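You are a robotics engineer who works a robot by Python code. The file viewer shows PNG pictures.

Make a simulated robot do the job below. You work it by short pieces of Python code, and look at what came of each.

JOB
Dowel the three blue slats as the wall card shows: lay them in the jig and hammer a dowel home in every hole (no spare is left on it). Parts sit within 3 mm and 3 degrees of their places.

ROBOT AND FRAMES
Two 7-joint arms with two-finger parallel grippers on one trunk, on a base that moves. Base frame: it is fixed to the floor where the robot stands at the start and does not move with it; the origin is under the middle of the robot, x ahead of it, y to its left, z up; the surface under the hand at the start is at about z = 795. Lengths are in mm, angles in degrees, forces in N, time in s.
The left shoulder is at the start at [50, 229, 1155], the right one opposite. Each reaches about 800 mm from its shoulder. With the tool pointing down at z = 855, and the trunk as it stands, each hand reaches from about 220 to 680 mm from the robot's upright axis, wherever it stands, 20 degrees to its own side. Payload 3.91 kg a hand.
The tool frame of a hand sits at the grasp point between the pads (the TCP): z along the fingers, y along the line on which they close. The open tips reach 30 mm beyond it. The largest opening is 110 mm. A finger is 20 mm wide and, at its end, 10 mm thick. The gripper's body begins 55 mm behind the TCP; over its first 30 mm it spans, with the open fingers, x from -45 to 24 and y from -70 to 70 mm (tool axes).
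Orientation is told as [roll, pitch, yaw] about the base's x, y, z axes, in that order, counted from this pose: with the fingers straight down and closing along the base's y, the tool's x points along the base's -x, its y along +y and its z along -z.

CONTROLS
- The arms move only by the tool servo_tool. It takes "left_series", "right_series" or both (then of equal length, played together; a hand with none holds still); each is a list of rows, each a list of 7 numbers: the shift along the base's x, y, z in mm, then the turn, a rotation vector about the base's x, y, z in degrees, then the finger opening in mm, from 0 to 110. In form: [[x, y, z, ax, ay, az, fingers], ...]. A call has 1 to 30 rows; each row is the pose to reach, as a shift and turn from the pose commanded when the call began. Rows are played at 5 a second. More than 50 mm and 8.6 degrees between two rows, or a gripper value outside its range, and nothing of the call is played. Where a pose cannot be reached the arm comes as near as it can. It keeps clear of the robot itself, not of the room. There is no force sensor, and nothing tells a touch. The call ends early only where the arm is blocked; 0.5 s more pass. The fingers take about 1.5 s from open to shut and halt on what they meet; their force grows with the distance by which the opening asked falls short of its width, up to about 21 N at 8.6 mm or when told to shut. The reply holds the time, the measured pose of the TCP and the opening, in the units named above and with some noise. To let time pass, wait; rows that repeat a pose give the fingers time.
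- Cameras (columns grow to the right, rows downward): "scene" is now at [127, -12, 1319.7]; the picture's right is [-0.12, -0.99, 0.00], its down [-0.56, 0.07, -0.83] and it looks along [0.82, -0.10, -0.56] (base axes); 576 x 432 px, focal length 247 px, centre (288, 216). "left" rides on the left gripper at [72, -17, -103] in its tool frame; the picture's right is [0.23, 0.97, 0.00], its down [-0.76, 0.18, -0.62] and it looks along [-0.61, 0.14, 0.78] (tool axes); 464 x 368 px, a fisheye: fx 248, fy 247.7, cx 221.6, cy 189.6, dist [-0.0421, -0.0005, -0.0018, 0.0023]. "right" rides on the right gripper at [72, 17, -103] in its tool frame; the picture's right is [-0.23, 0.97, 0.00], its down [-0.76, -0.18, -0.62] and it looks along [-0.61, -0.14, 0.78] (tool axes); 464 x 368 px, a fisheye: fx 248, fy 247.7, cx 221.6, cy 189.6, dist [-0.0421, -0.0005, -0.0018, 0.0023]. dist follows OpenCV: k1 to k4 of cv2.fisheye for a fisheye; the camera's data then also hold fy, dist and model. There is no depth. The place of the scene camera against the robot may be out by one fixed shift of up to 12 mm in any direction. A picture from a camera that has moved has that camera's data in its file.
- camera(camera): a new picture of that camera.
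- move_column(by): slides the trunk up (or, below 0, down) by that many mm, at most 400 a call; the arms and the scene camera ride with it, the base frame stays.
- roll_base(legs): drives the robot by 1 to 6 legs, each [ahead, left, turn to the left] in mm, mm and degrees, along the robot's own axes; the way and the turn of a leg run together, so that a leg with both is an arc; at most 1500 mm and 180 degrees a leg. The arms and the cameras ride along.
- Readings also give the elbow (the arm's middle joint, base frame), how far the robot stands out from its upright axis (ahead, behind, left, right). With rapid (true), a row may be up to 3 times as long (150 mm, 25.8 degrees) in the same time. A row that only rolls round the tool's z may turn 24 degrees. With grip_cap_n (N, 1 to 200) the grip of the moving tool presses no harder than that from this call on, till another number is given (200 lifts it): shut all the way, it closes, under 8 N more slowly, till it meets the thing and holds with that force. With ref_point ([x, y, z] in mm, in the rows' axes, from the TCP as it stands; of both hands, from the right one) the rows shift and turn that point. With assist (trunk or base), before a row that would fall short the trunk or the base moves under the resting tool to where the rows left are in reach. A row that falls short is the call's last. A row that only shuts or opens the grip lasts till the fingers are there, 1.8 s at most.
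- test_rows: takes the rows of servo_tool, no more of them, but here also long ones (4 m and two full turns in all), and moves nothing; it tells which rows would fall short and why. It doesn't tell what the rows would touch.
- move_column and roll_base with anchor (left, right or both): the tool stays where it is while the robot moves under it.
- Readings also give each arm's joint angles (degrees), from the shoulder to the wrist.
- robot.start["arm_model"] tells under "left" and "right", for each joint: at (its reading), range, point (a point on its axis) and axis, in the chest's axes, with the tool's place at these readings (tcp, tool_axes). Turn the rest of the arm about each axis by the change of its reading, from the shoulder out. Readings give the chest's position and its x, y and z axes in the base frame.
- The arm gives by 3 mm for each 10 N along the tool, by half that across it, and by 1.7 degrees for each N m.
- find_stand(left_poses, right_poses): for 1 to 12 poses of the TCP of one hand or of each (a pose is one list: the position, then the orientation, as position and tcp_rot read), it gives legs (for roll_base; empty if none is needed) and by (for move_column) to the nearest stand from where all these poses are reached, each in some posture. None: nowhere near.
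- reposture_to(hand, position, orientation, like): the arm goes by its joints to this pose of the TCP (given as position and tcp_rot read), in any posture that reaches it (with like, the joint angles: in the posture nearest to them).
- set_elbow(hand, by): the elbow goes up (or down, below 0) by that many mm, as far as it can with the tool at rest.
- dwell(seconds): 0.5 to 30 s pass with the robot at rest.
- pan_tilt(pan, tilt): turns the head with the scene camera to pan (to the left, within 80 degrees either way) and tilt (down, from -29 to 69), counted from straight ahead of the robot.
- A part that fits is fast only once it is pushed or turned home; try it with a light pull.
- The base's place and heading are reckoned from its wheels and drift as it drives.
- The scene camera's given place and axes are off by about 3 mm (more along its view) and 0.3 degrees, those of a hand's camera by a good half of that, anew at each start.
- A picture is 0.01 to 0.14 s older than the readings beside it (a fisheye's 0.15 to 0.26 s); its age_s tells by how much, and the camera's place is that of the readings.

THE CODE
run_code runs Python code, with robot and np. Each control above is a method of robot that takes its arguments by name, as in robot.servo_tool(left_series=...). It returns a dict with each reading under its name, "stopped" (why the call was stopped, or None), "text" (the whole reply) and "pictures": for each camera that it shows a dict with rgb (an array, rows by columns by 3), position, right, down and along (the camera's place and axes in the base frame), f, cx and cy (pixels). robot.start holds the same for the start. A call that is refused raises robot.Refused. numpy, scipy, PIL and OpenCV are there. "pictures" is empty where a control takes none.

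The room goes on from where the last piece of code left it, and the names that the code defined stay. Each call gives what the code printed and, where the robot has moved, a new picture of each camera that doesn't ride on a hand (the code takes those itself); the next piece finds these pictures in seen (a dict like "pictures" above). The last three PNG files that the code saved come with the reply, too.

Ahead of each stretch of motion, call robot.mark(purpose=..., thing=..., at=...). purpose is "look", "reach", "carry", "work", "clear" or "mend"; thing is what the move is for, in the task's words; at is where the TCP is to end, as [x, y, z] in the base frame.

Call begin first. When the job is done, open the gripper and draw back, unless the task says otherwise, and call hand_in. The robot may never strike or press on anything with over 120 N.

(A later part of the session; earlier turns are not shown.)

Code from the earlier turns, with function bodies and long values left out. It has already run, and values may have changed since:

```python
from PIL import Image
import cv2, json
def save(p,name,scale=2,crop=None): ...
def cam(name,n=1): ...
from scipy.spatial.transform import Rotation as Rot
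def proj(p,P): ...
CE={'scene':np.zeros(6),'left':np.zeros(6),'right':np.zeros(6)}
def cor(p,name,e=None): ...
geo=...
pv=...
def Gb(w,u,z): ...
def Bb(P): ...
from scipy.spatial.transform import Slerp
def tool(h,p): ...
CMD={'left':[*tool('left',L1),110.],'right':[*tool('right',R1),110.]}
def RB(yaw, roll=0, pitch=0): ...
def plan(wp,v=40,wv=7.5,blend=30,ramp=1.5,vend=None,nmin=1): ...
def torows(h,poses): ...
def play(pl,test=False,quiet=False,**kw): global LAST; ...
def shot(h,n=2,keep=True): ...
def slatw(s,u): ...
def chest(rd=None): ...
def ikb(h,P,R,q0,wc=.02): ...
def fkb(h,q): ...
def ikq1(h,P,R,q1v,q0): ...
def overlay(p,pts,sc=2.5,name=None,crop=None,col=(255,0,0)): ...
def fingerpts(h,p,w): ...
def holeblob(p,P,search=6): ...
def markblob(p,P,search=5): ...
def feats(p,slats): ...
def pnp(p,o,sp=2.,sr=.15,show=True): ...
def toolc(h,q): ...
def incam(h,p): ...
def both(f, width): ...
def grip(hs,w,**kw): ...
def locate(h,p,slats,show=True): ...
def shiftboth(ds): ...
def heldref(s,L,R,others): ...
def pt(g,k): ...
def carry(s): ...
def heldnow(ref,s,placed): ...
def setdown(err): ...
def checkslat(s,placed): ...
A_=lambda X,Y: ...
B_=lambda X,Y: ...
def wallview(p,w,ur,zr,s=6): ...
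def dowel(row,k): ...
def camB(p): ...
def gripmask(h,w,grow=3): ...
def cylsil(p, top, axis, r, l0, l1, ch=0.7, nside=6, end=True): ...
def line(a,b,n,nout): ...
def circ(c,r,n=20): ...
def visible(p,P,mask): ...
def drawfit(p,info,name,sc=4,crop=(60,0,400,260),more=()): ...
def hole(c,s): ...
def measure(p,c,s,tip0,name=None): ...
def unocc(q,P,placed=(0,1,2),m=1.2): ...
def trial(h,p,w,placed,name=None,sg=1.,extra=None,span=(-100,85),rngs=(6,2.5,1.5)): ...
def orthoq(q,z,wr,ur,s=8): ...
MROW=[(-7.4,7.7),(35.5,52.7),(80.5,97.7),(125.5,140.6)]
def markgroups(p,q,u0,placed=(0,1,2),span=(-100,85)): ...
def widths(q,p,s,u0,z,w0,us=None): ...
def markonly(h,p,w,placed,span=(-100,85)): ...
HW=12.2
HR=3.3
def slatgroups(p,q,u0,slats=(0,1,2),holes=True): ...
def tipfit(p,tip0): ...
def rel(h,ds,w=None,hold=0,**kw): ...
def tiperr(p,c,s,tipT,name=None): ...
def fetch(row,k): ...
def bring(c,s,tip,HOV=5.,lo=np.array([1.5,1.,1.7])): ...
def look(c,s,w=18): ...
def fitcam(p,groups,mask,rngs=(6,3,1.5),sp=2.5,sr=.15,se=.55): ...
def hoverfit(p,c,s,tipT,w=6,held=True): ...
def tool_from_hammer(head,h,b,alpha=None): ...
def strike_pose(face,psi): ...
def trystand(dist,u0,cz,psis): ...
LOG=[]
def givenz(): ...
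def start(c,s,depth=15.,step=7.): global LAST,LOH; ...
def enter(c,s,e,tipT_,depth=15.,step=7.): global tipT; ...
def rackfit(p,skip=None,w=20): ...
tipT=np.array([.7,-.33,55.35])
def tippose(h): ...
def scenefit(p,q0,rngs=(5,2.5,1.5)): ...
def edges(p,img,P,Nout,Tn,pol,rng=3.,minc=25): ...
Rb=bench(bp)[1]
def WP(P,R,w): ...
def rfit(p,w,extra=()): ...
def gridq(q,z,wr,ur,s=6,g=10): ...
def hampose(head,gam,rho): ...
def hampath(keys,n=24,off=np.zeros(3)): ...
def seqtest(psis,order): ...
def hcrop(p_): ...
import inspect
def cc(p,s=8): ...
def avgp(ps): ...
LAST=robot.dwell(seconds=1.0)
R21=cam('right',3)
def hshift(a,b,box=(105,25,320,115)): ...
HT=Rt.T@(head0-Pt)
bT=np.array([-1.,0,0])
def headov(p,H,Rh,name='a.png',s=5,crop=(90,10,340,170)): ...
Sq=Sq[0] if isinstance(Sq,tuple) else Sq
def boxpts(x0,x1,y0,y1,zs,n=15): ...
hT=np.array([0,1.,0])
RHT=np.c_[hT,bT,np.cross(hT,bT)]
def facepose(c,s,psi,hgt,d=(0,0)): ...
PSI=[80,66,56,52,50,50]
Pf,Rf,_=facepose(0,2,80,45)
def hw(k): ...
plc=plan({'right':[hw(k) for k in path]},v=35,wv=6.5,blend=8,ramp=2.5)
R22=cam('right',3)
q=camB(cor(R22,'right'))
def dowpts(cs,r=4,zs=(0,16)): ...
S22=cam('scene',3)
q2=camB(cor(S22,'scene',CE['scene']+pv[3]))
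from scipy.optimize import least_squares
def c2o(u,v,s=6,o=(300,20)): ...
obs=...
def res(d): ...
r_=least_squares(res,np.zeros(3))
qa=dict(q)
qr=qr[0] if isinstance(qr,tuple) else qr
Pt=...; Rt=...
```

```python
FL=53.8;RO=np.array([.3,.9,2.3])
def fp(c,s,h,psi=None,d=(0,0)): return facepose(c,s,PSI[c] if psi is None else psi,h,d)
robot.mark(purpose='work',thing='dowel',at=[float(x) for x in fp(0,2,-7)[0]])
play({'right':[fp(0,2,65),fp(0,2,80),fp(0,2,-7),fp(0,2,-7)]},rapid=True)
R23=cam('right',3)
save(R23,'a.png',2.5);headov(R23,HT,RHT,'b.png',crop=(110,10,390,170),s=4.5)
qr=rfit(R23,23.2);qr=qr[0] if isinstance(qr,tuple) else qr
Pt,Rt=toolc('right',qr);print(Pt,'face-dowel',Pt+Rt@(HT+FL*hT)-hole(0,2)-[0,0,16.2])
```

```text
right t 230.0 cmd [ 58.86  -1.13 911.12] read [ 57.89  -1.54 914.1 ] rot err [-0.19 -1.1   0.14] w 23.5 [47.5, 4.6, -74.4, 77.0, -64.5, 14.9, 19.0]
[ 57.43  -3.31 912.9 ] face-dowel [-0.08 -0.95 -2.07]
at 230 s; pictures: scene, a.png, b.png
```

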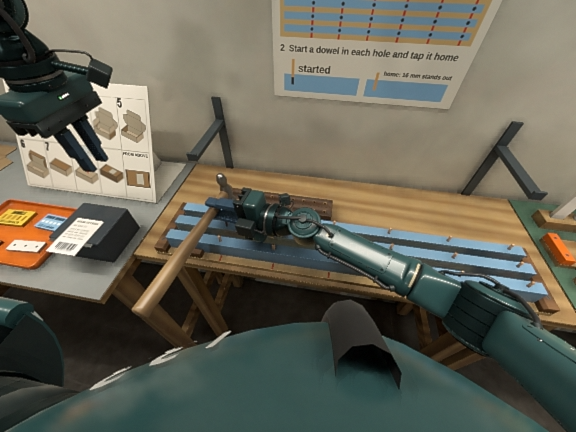

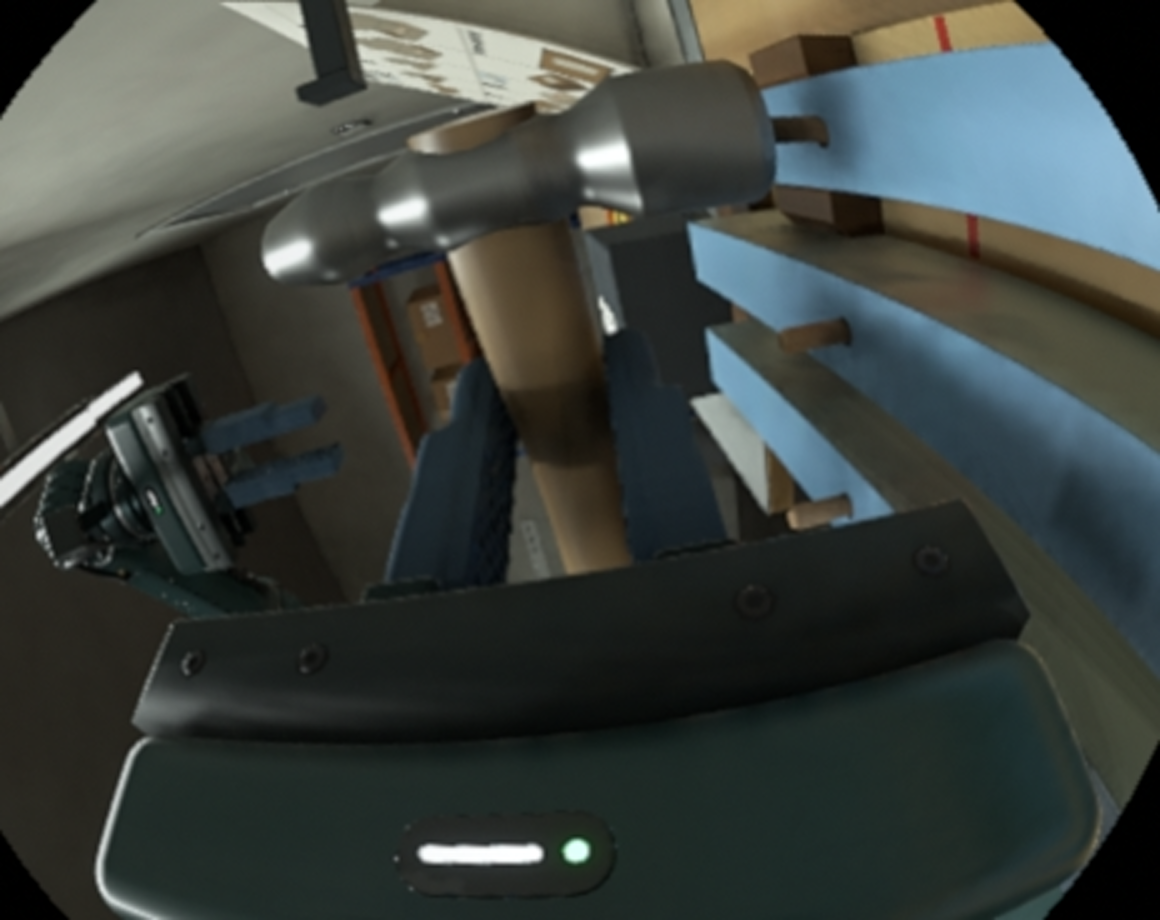

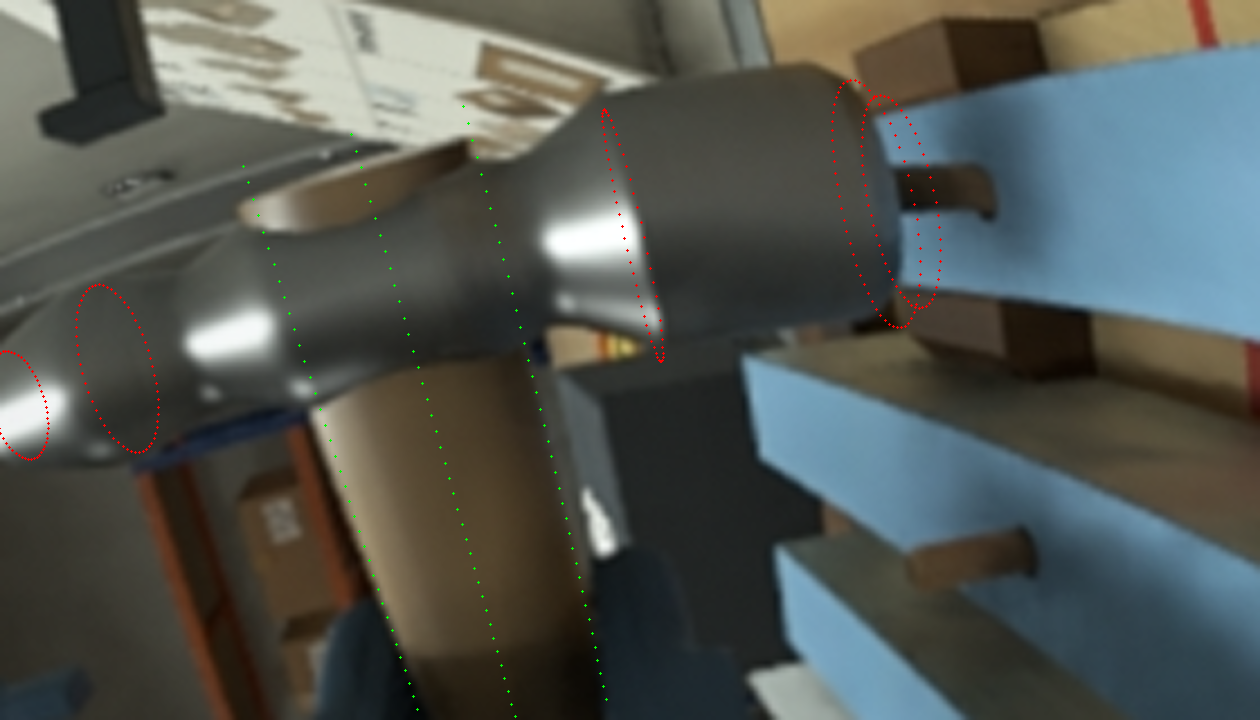

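```python
def blows(seq,first=None,n=2,H=100,D=12):
    rows=[];prev=first
    for c,s in seq:
        k=n
        if prev==(c,s): k=n-1;rows+=[fp(c,s,H),fp(c,s,H)]
        elif prev is None: rows+=[fp(c,s,H),fp(c,s,H)]
        elif prev[0]==c: rows+=[fp(*prev,70),fp(c,s,H),fp(c,s,H)]
        else:
            a=fp(*prev,H);b=fp(c,s,H)
            mid=((a[0]+b[0])/2,Slerp([0,1],Rot.from_matrix([a[1],b[1]]))([.5])[0].as_matrix(),0)
            rows+=[fp(*prev,70),mid,b,b]
        for i in range(k):
            rows+=[fp(c,s,-D),fp(c,s,-D)]
            if i<k-1: rows+=[fp(c,s,H),fp(c,s,H)]
        prev=(c,s)
    return rows
rows=blows([(0,2),(0,1),(0,0)],first=(0,2))+[fp(0,0,50),fp(0,0,70)]
print(len(rows))
robot.mark(purpose='work',thing='dowels',at=[float(x) for x in fp(0,0,-12)[0]])
play({'right':rows},rapid=True)
R24=cam('right',3)
save(R24,'a.png',2.5);headov(R24,HT,RHT,'b.png',crop=(90,10,390,170),s=4.)
```

```text
24
right t 236.6 cmd [-31.31  -1.48 988.12] read [-33.42  -0.17 987.1 ] rot err [-0.19  0.07 -0.16] w 23.4 [70.0, 9.9, -98.1, 103.9, -20.5, -16.1, 0.3]
at 237 s; pictures: scene, a.png, b.png
```

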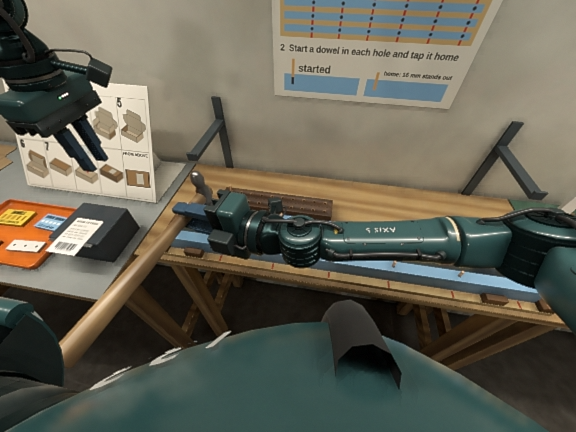

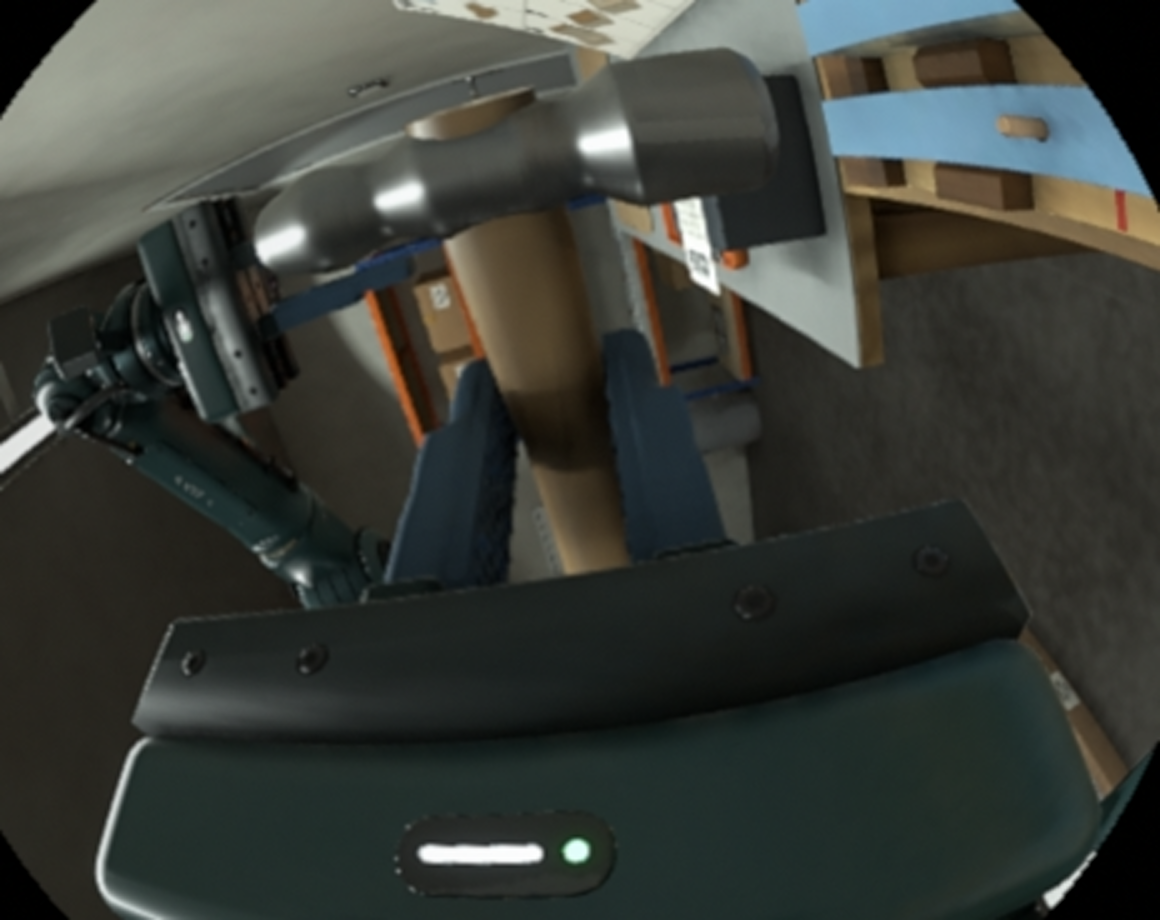

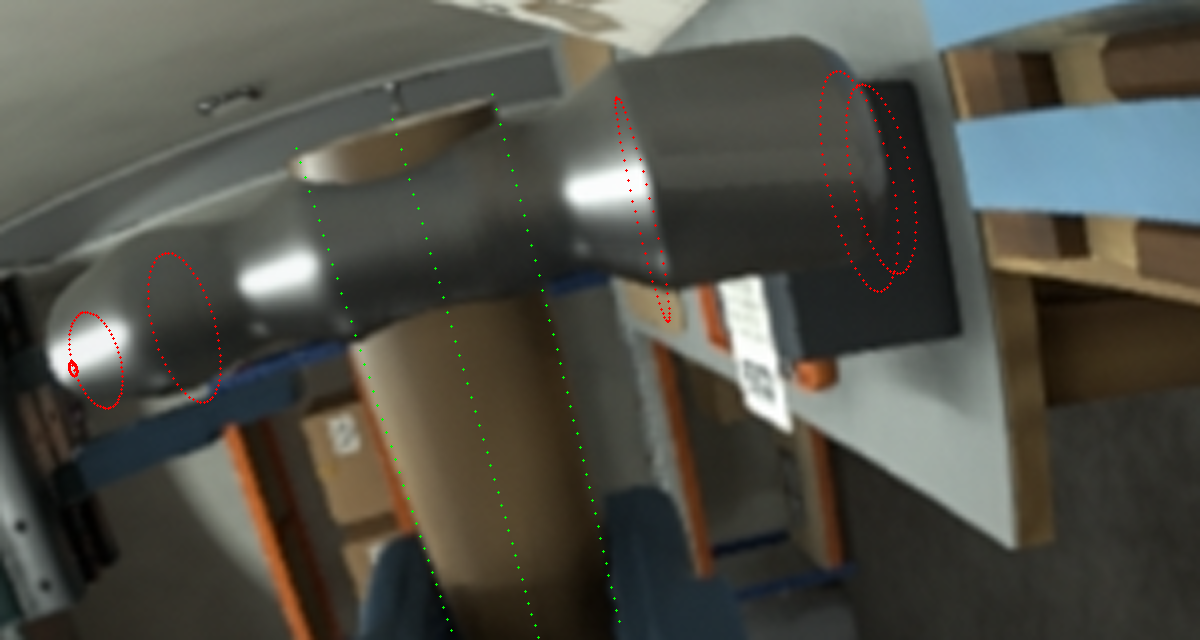

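```python
S24=cam('scene',3);q2=camB(cor(S24,'scene',CE['scene']+pv[3]))
qr=camB(cor(R24,'right'));Pt,Rt=toolc('right',qr)
HT2=HT+[3,-.8,-.8]
headov(R24,HT2,RHT,'b.png',crop=(90,10,390,170),s=4.)
overlay(q2,[Pt+Rt@(HT2+t*bT) for t in range(0,300,15)]+[Pt+Rt@(HT2+t*hT) for t in range(-50,56,15)],sc=4,name='c.png',crop=(20,150,270,400));
def zoom(p,x,y,r=22,s=14): return cv2.resize(p['rgb'][y-r:y+r,x-r:x+r],None,fx=s,fy=s,interpolation=cv2.INTER_CUBIC)
Image.fromarray(np.hstack([zoom(R22,385,185),zoom(R24,409,51)])).save('a.png')
```

```text
at 237 s; pictures: b.png, c.png, a.png
```

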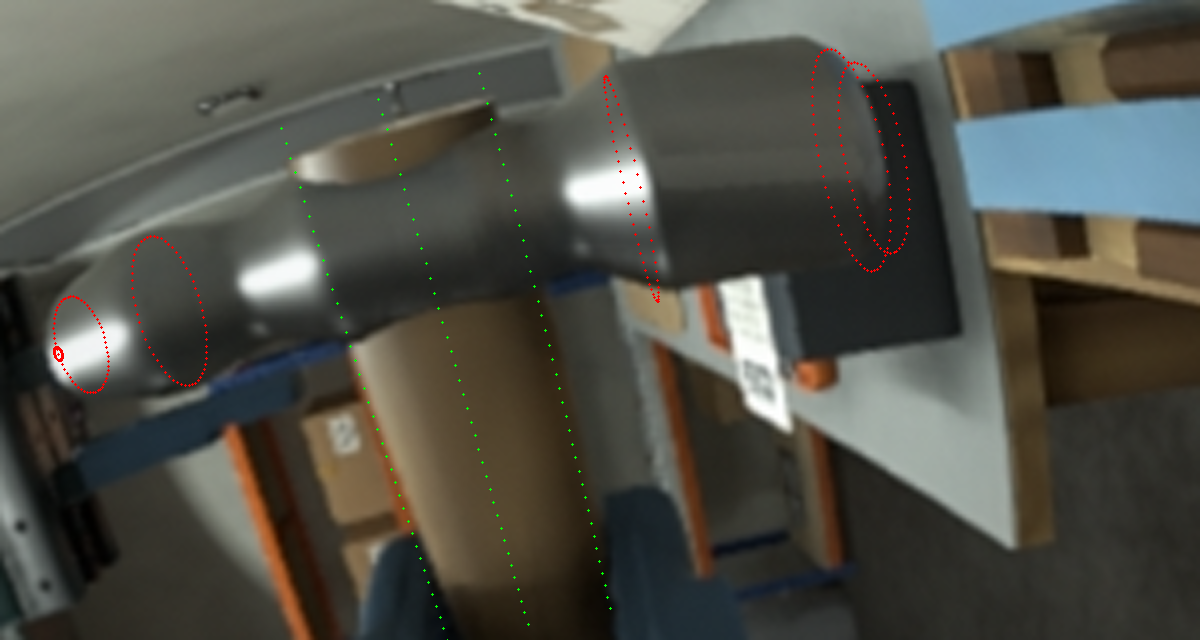

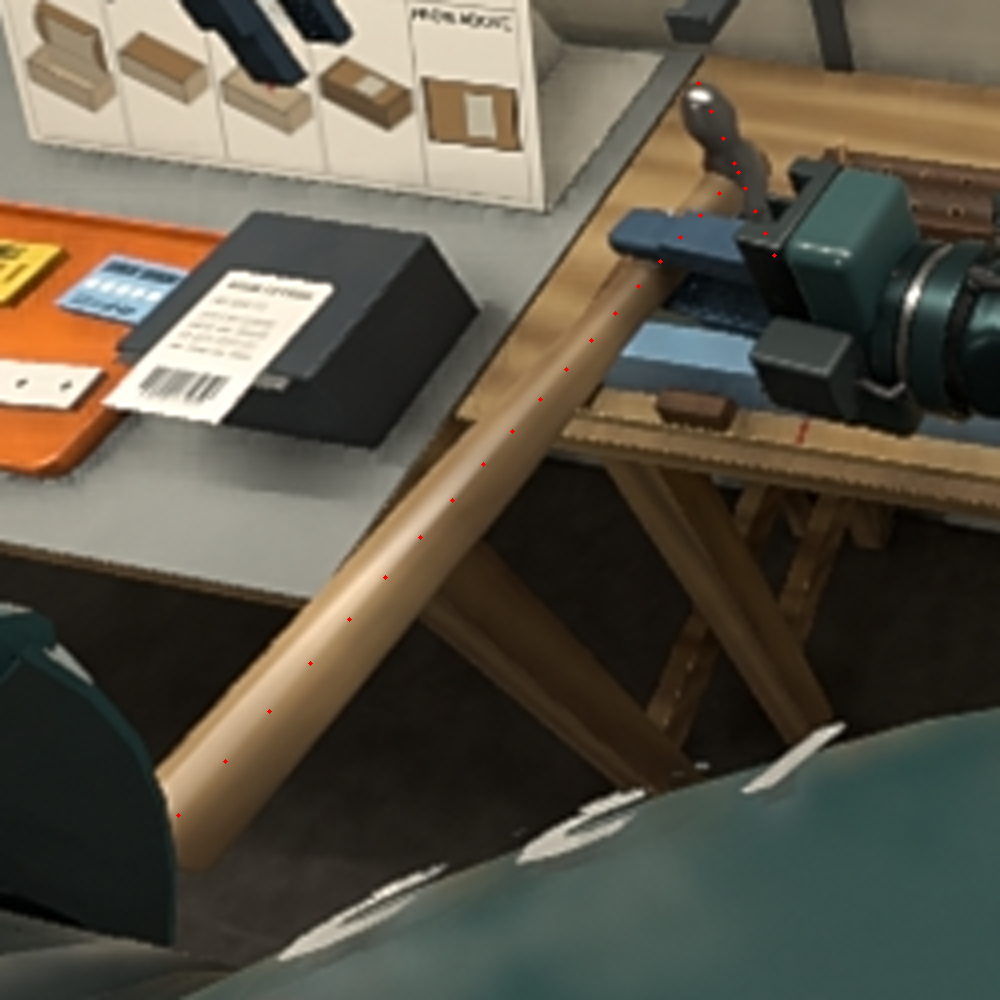

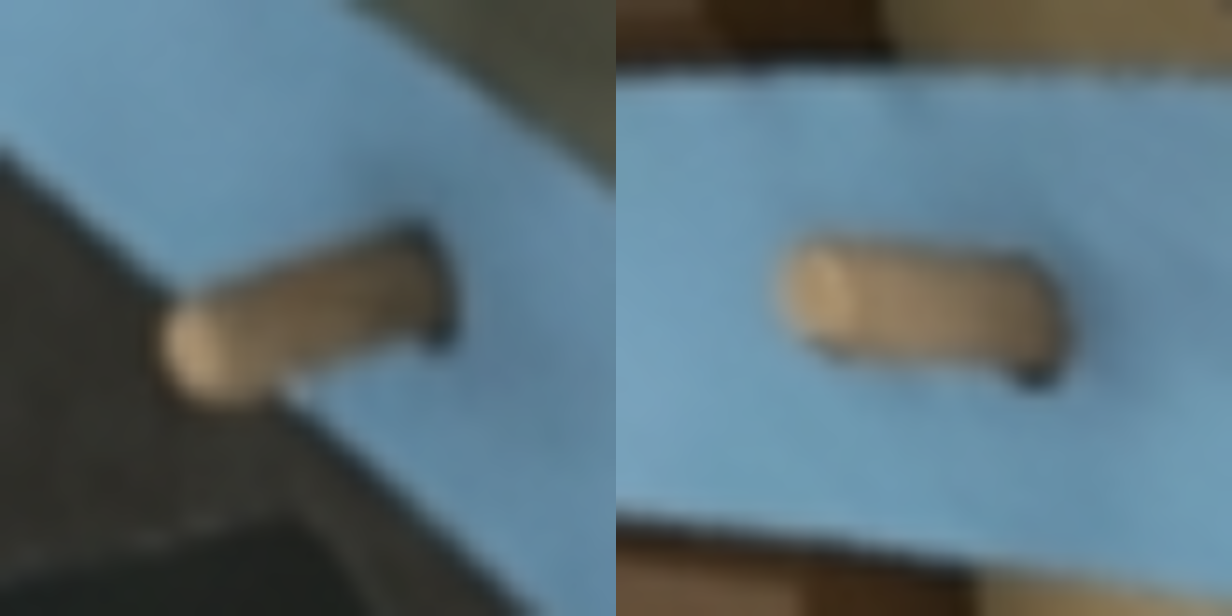

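```python
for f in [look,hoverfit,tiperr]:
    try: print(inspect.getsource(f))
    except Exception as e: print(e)
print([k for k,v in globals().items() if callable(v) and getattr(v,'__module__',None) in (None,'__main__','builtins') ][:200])
print(Bb(CMD['left'][0]),Rb.T@CMD['left'][1],CMD['left'][2])
```

```text
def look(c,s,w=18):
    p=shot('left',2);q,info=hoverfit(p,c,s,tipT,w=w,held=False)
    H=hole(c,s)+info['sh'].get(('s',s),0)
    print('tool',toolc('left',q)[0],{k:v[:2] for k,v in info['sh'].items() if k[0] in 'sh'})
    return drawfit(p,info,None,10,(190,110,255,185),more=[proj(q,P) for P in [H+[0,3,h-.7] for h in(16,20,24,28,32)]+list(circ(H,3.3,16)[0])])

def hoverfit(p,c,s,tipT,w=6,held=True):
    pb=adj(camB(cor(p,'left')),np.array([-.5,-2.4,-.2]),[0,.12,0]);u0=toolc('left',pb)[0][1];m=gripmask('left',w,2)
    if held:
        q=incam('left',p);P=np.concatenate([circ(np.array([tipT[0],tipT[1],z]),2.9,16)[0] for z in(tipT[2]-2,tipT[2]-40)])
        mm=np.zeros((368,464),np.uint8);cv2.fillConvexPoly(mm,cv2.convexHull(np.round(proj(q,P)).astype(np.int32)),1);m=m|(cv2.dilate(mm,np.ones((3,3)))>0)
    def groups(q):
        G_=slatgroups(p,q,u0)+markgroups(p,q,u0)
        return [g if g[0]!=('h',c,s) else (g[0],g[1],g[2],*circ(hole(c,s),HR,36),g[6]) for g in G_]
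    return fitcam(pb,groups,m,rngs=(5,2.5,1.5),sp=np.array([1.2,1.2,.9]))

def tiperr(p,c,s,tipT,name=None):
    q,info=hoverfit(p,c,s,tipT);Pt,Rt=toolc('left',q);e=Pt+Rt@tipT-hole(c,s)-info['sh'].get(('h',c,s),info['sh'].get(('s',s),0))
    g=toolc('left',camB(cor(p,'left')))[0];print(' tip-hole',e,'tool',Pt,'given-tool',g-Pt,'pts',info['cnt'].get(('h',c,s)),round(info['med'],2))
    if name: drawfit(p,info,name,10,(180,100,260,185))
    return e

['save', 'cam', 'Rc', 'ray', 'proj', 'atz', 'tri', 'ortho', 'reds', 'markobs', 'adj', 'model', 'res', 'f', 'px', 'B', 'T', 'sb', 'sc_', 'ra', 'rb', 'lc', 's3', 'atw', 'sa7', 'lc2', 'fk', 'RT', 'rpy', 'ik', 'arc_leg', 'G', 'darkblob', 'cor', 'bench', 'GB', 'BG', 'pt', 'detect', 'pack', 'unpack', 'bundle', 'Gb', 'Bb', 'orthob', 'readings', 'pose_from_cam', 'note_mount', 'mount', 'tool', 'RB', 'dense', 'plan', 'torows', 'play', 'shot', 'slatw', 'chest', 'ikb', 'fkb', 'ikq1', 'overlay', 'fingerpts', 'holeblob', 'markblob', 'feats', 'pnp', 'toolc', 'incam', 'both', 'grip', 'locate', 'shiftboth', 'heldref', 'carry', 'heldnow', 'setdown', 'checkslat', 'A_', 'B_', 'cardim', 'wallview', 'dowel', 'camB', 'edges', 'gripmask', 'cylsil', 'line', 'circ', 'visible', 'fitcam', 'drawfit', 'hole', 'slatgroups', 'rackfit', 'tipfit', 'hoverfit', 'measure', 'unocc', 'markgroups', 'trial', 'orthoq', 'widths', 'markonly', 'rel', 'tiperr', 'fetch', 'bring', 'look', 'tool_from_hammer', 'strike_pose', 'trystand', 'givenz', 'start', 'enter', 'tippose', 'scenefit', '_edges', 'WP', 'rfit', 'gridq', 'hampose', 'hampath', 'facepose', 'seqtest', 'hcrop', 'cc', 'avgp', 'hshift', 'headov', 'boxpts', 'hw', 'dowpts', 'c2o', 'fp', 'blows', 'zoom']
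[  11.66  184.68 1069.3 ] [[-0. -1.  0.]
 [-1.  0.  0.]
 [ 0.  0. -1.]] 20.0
at 237 s; pictures: none, as the robot has not moved
```

```python
HT=HT+[4,-.3,-.8]
LO=np.array([1.5,1,2.])
h0=hole(0,0)
a=fp(1,0,70,psi=64,d=(0,-75))
robot.mark(purpose='reach',thing='dowel (light pull to try it)',at=[float(x) for x in Gb(*(h0+[0,0,33]))])
pl=plan({'right':[fp(0,0,70,psi=72,d=(0,-120)),a,a],'left':[WP(h0+LO+[0,45,130],RB(90),18),WP(h0+LO+[0,0,85],RB(90),18),WP(h0+LO+[0,0,58],RB(90),18)]},v=40,blend=25)
for h in pl: pl[h]+=[pl[h][-1]]
print(len(pl['left']));play(pl,test=True)
play(pl)
im=look(0,0,18)
L25=cam('left',3);save(L25,'a.png',2.5)
Image.fromarray(im).save('b.png') if isinstance(im,np.ndarray) else print(type(im))
```

```text
10
every row is in reach
right t 238.7 cmd [ -33.12 -183.17  987.74] read [ -33.84 -182.58  986.5 ] rot err [-0.22  0.04 -0.16] w 23.4 [63.4, 43.6, -97.2, 131.6, -29.0, -26.3, 0.2]
left t 238.7 cmd [ 22.73   1.1  905.13] read [ 23.67  -0.93 906.2 ] rot err [-0.07 -0.19 -0.03] w 18.6 [104.5, 50.9, -119.1, 114.2, -88.9, 70.0, -38.8]
tool [ 20.14  -1.2  906.85] {('s', 0): array([-0.08,  0.  ]), ('s', 1): array([ 0.07, -0.  ]), ('s', 2): array([ 0., -0.])}
at 239 s; pictures: scene, a.png, b.png
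```

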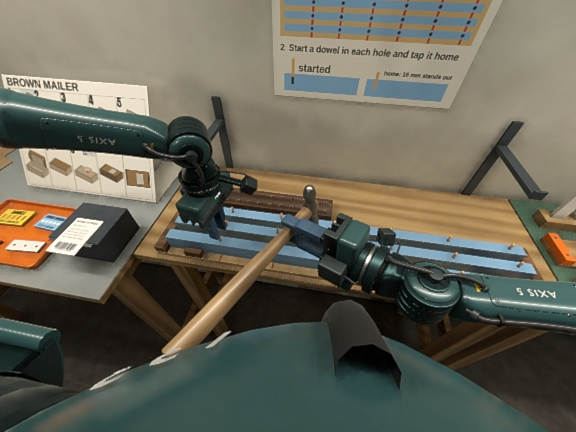

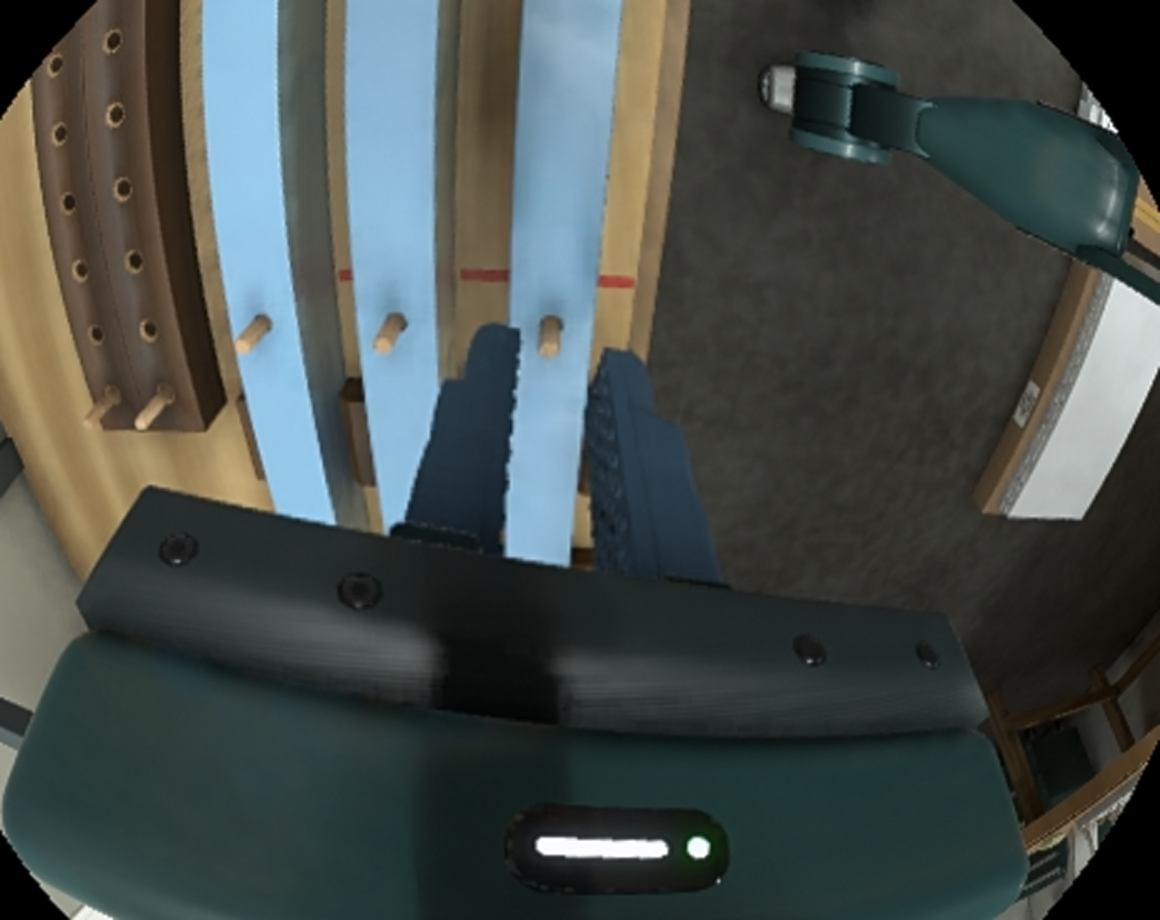

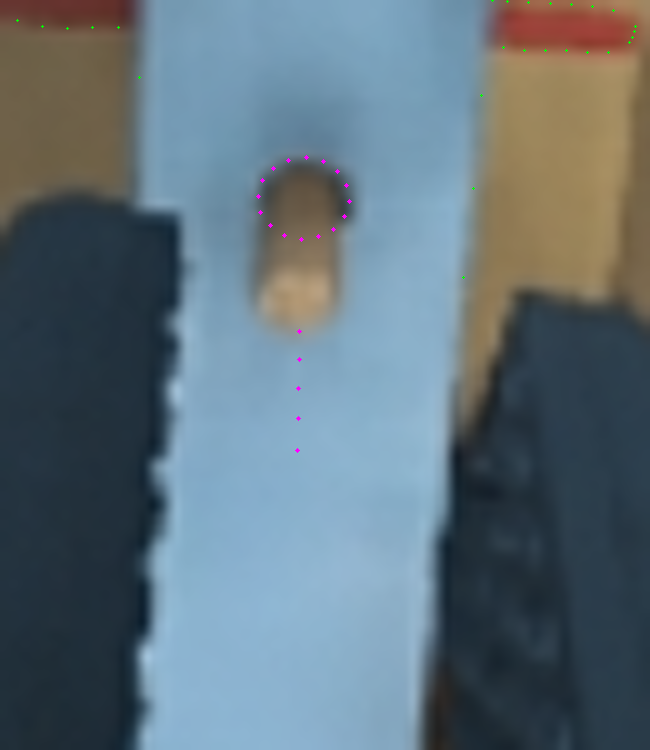

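```python
robot.mark(purpose='work',thing='dowel (light pull)',at=[float(x) for x in Gb(*(h0+[0,0,38]))])
rel('left',[(1,1.3,-12),(1.2,1.3,-22),(1.2,1.3,-26)],w=12,quiet=True)
grip(('left',),0)
La1=cam('left',3)
rel('left',[(0,0,2),(0,0,4)],hold=2)
La2=cam('left',3)
for p in(La1,La2):
    q,info=hoverfit(p,0,0,tipT,w=6,held=False);print(toolc('left',q)[0],info['sh'].get(('s',0)))
Image.fromarray(np.hstack([cv2.resize(p['rgb'][70:200,150:290],None,fx=6,fy=6,interpolation=cv2.INTER_CUBIC) for p in(La1,La2)])).save('a.png')
```

```text
left t 240.3 cmd [ 23.93   2.4  879.13] read [ 24.22   1.7  879.8 ] rot err [-0.07 -0.19 -0.13] w 4.7 [101.1, 50.3, -120.1, 112.8, -91.9, 67.3, -38.5]
left t 241.2 cmd [ 23.93   2.4  883.13] read [ 23.47   1.37 883.  ] rot err [-0.07 -0.19 -0.03] w 4.7 [101.5, 50.6, -119.8, 113.0, -91.5, 67.9, -38.6]
[ 21.37   0.23 879.21] [-0.09  0.   -0.  ]
[ 21.76   0.71 882.89] [ 0.16 -0.   -0.  ]
at 241 s; pictures: scene, a.png
```

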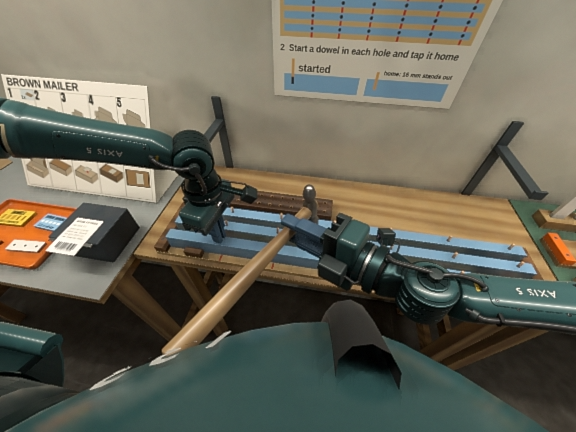

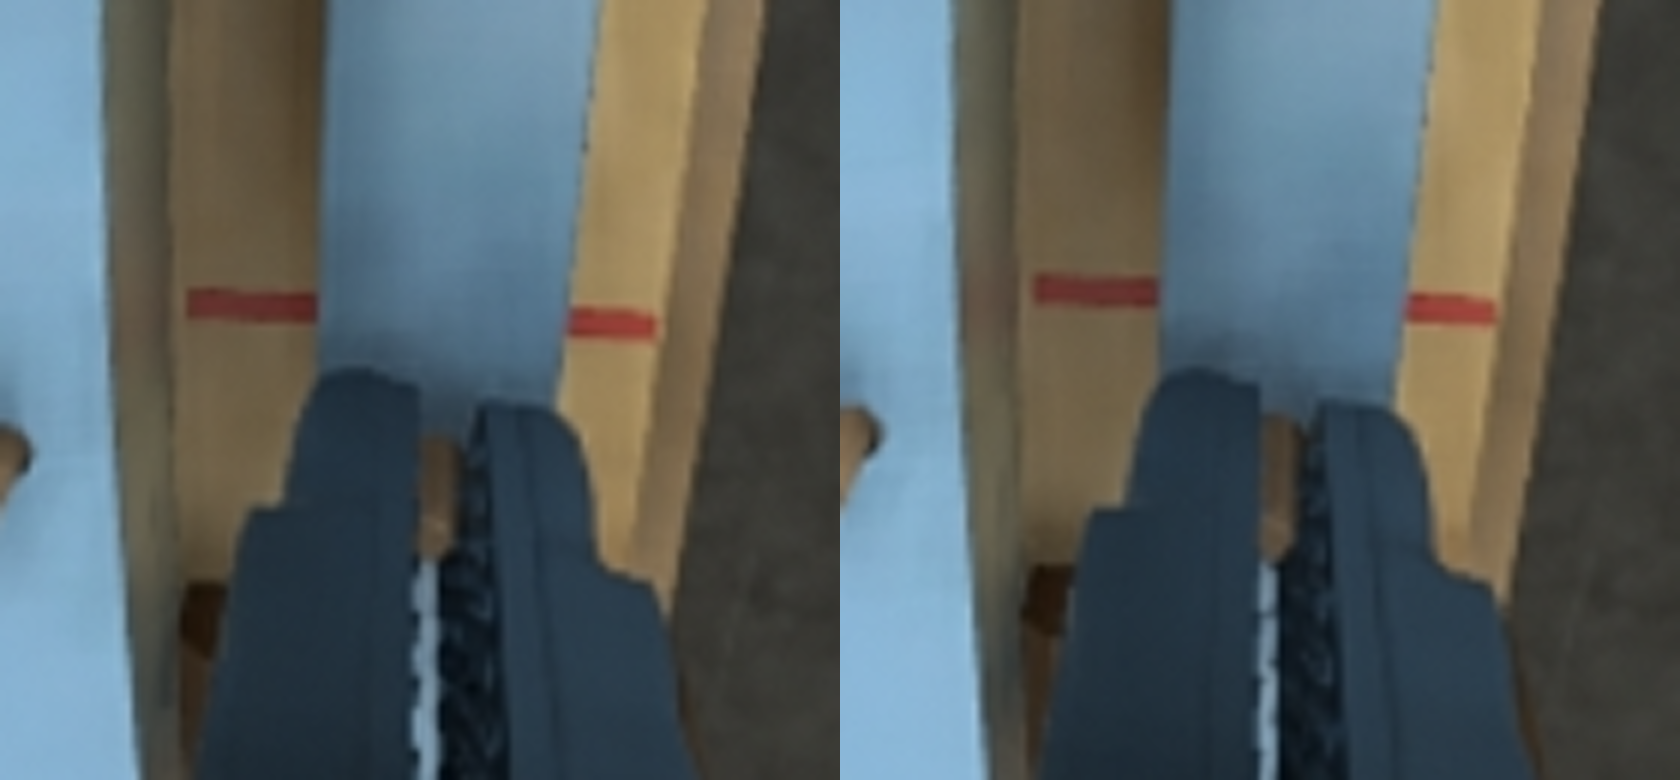

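```python
print([(c,s,round(l,1)) for c,s,e,l in LOG])
S25=cam('scene',12)
save(S25,'a.png',6,(265,0,510,120))
```

```text
[(1, 0, np.float64(-0.0)), (1, 1, np.float64(2.4)), (1, 2, np.float64(1.2)), (2, 0, np.float64(-2.0)), (2, 1, np.float64(2.4)), (2, 2, np.float64(1.8)), (3, 0, np.float64(-0.4)), (3, 1, np.float64(1.3)), (3, 2, np.float64(-1.8)), (4, 0, np.float64(-0.4)), (4, 1, np.float64(1.9)), (4, 2, np.float64(2.1)), (5, 0, np.float64(-1.3)), (5, 1, np.float64(-0.2))]
at 241 s; pictures: a.png
```

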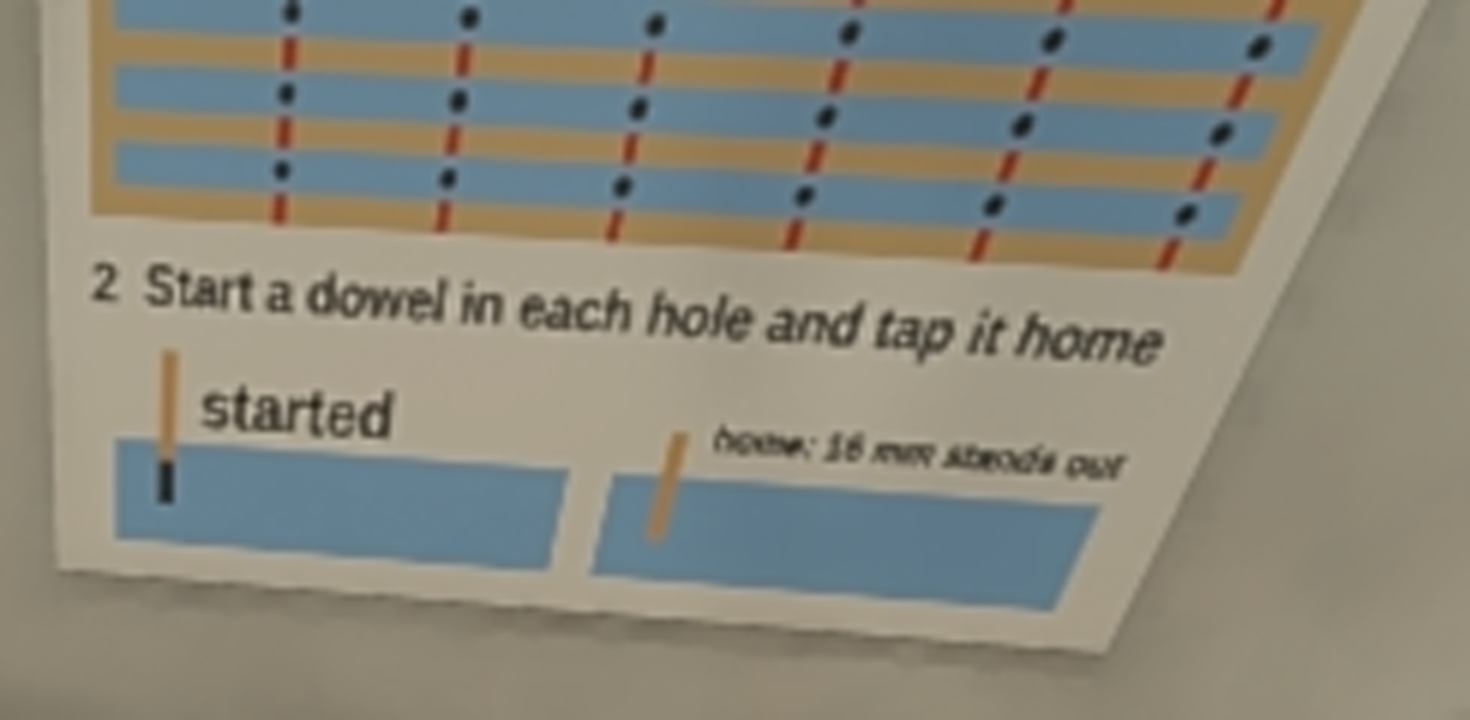

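```python
print(LAST['text'])
print('marks u',-np.array(geo['cols']))
for s in range(3): print(np.round([hole(c,s) for c in range(6)],1).tolist())
print({k:v for k,v in geo.items() if k not in('bp',)})
print(MROW,HW,HR)
save(L25,'a.png',6,(60,100,280,230))
```

```text
time_s: 241.2
left_position: [486.4, 28.9, 883.0]
left_tcp_rot: [-0.2, 0.0, 70.1]
left_width: 4.7
left_joint angles: [101.5, 50.6, -119.8, 113.0, -91.5, 67.9, -38.6]
left_elbow: [378.3, 285.8, 1186.2]
right_position: [398.4, -142.2, 986.6]
right_tcp_rot: [-83.9, 0.0, 144.1]
right_width: 23.4
right_joint angles: [63.5, 43.5, -97.2, 131.6, -28.9, -26.3, 0.2]
right_elbow: [219.9, -585.2, 1045.6]
left joints allow a turn about the tool's z of: [130.0, -210.0]
trunk travel left (down, up): [-375.0, 128.0]
robot x, y, heading: [42.0, -113.7, -10.4]
stands out: [471.0, 295.0, 528.0, 490.0]
chest position: [41.1, -118.2, 1155.5]
chest axes: [[0.9835, -0.1809, -0.0003], [0.1809, 0.9835, 0.0], [0.0003, 0.0, 1.0]]
head pan, tilt: [10.1, 48.1]
marks u [  -0.   -123.78 -250.86 -379.97 -511.15 -640.41]
[[21.2, 0.1, 845.1], [21.3, -123.7, 845.1], [21.4, -250.8, 845.1], [21.5, -379.9, 845.1], [21.6, -511.0, 845.1], [21.7, -640.3, 845.1]]
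[[66.9, 0.6, 845.1], [66.9, -123.2, 845.1], [66.8, -250.3, 845.1], [66.7, -379.4, 845.1], [66.7, -510.6, 845.1], [66.6, -639.9, 845.1]]
[[111.4, 0.4, 845.1], [111.4, -123.3, 845.1], [111.4, -250.4, 845.1], [111.4, -379.5, 845.1], [111.4, -510.7, 845.1], [111.4, -640.0, 845.1]]
{'zj': np.float64(805.6349817556827), 'pitch': np.float64(44.574989235435595), 'cols': array([  0.  , 123.78, 250.86, 379.97, 511.15, 640.41]), 'zs': np.float64(1003.6674217046809), 'sl': array([[ 21.42,   0.1 ,  -0.04],
       [ 66.8 ,   0.55,   0.03],
       [111.4 ,   0.45,   0.  ]])}
[(-7.4, 7.7), (35.5, 52.7), (80.5, 97.7), (125.5, 140.6)] 12.2 3.3
at 241 s; pictures: a.png
```

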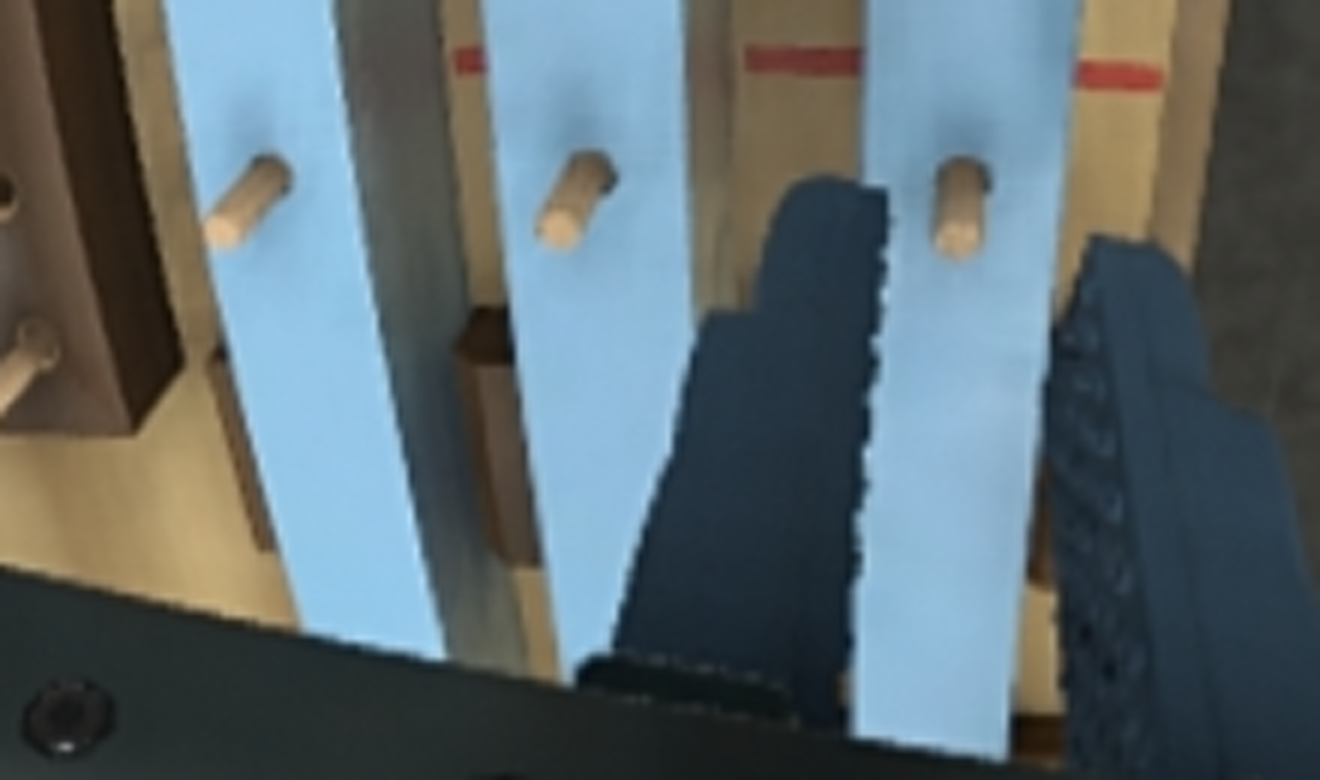

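```python
robot.mark(purpose='work',thing='dowel (lift clear and start anew)',at=[float(x) for x in CMD['left'][0]+[0,0,12]])
rel('left',[(0,0,8),(0,0,22),(0,0,36),(0,0,40),(0,0,33),(0,0,25.3)],hold=2)
p=shot('left',3)
tip=np.array([0.1,-.33,58.1])
t2,_,ne=tipfit(p,tip+[-.65,0,0]);print(t2+[.65,0,0],ne)
tipT=np.array([.5*(tip[0]+t2[0]+.65) if ne>=3 else tip[0],-.33,tip[2]])
e=tiperr(p,0,0,tipT,'a.png')
```

```text
left t 242.9 cmd [ 23.93   2.4  908.43] read [ 24.17   0.88 908.5 ] rot err [-0.07 -0.19 -0.03] w 4.7 [104.1, 51.2, -118.5, 113.9, -89.0, 70.4, -39.2]
[-0.11 -0.24 58.1 ] 7
 tip-hole [0.35 0.13 4.45] tool [ 21.52   0.34 907.68] given-tool [ 2.04  2.34 -0.5 ] pts None 0.11
at 243 s; pictures: scene, a.png
```

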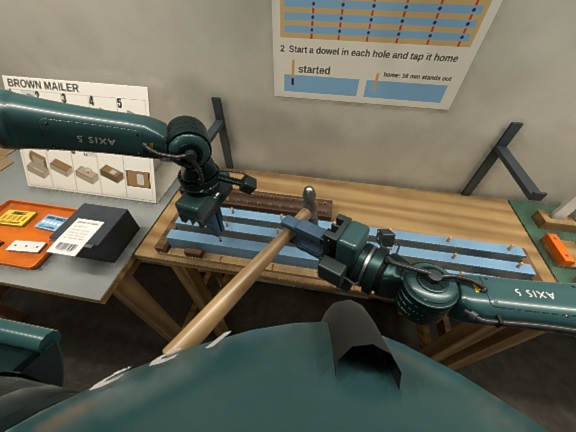

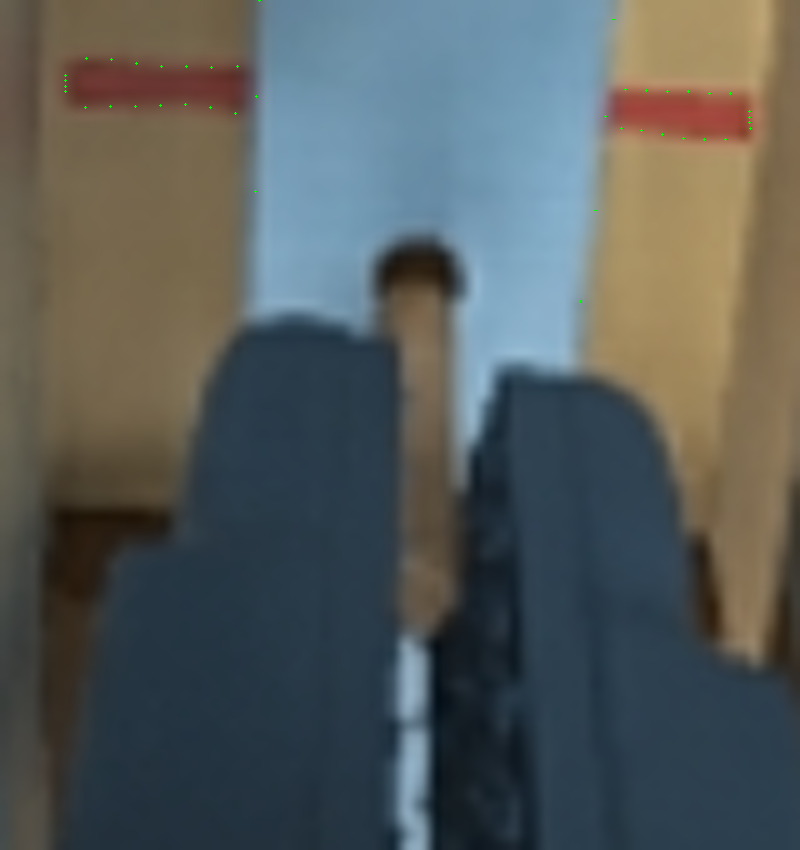

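```python
robot.mark(purpose='work',thing='dowel',at=[float(x) for x in CMD['left'][0]-[0,0,13.5]])
rel('left',[(-.4,-.1,-z) for z in(2.5,4.5,6.5,8.5,10.5,12,13.5)],hold=2)
p=shot('left',3);e2=tiperr(p,0,0,tipT,'a.png')
```

```text
left t 244.8 cmd [ 23.53   2.3  894.93] read [ 23.44   0.96 895.  ] rot err [-0.07 -0.19 -0.03] w 4.7 [102.4, 50.9, -119.0, 113.5, -90.5, 69.1, -38.7]
 tip-hole [-0.   -0.5  -8.03] tool [ 21.23  -0.22 895.2 ] given-tool [2.53 2.93 0.2 ] pts None 0.1
at 245 s; pictures: scene, a.png
```

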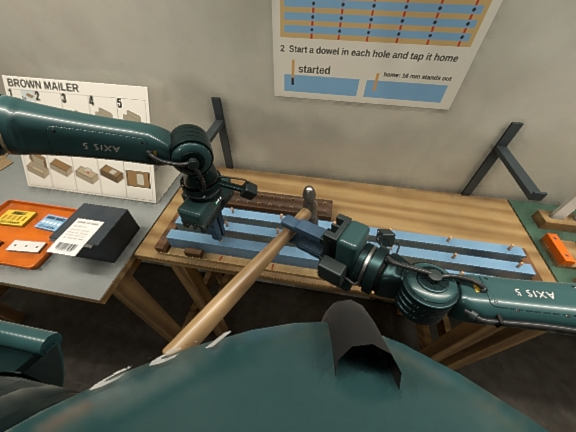

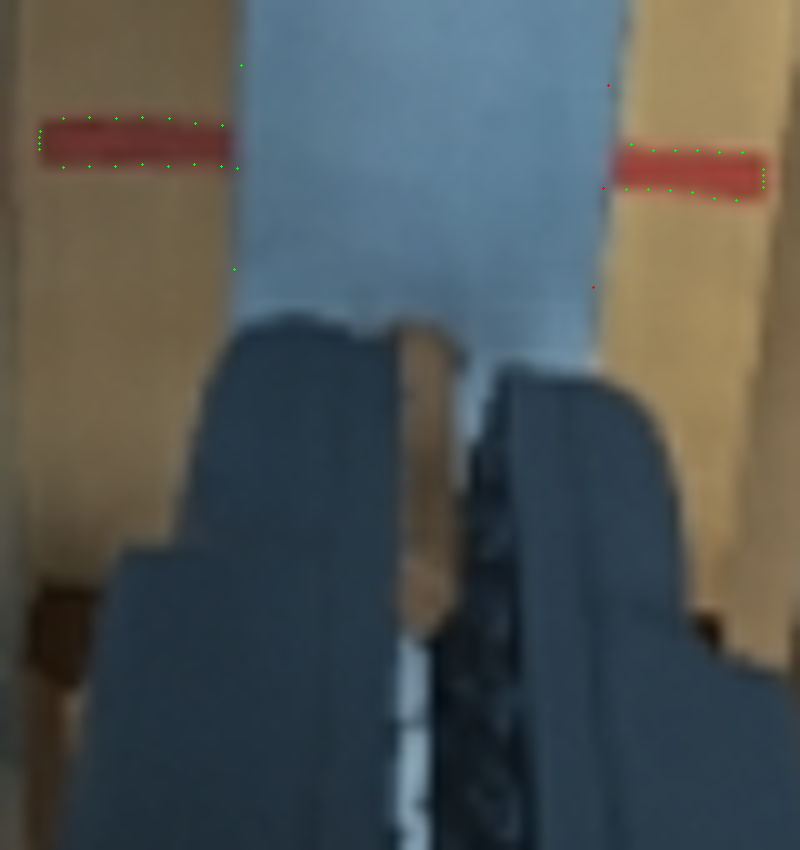

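```python
robot.mark(purpose='clear',thing='dowel',at=[float(x) for x in CMD['left'][0]+[0,0,30]])
grip(('left',),18)
im=look(0,0,18);Image.fromarray(im).save('a.png')
```

```text
left t 245.4 cmd [ 23.53   2.3  894.93] read [ 23.64   0.99 894.9 ] rot err [-0.07 -0.19 -0.03] w 18.4 [102.4, 50.8, -119.0, 113.4, -90.5, 69.1, -38.8]
tool [ 21.5   -0.24 895.23] {('s', 0): array([ 0.31, -0.  ]), ('s', 1): array([-0.02, -0.  ]), ('s', 2): array([0.12, 0.  ])}
at 245 s; pictures: scene, a.png
```

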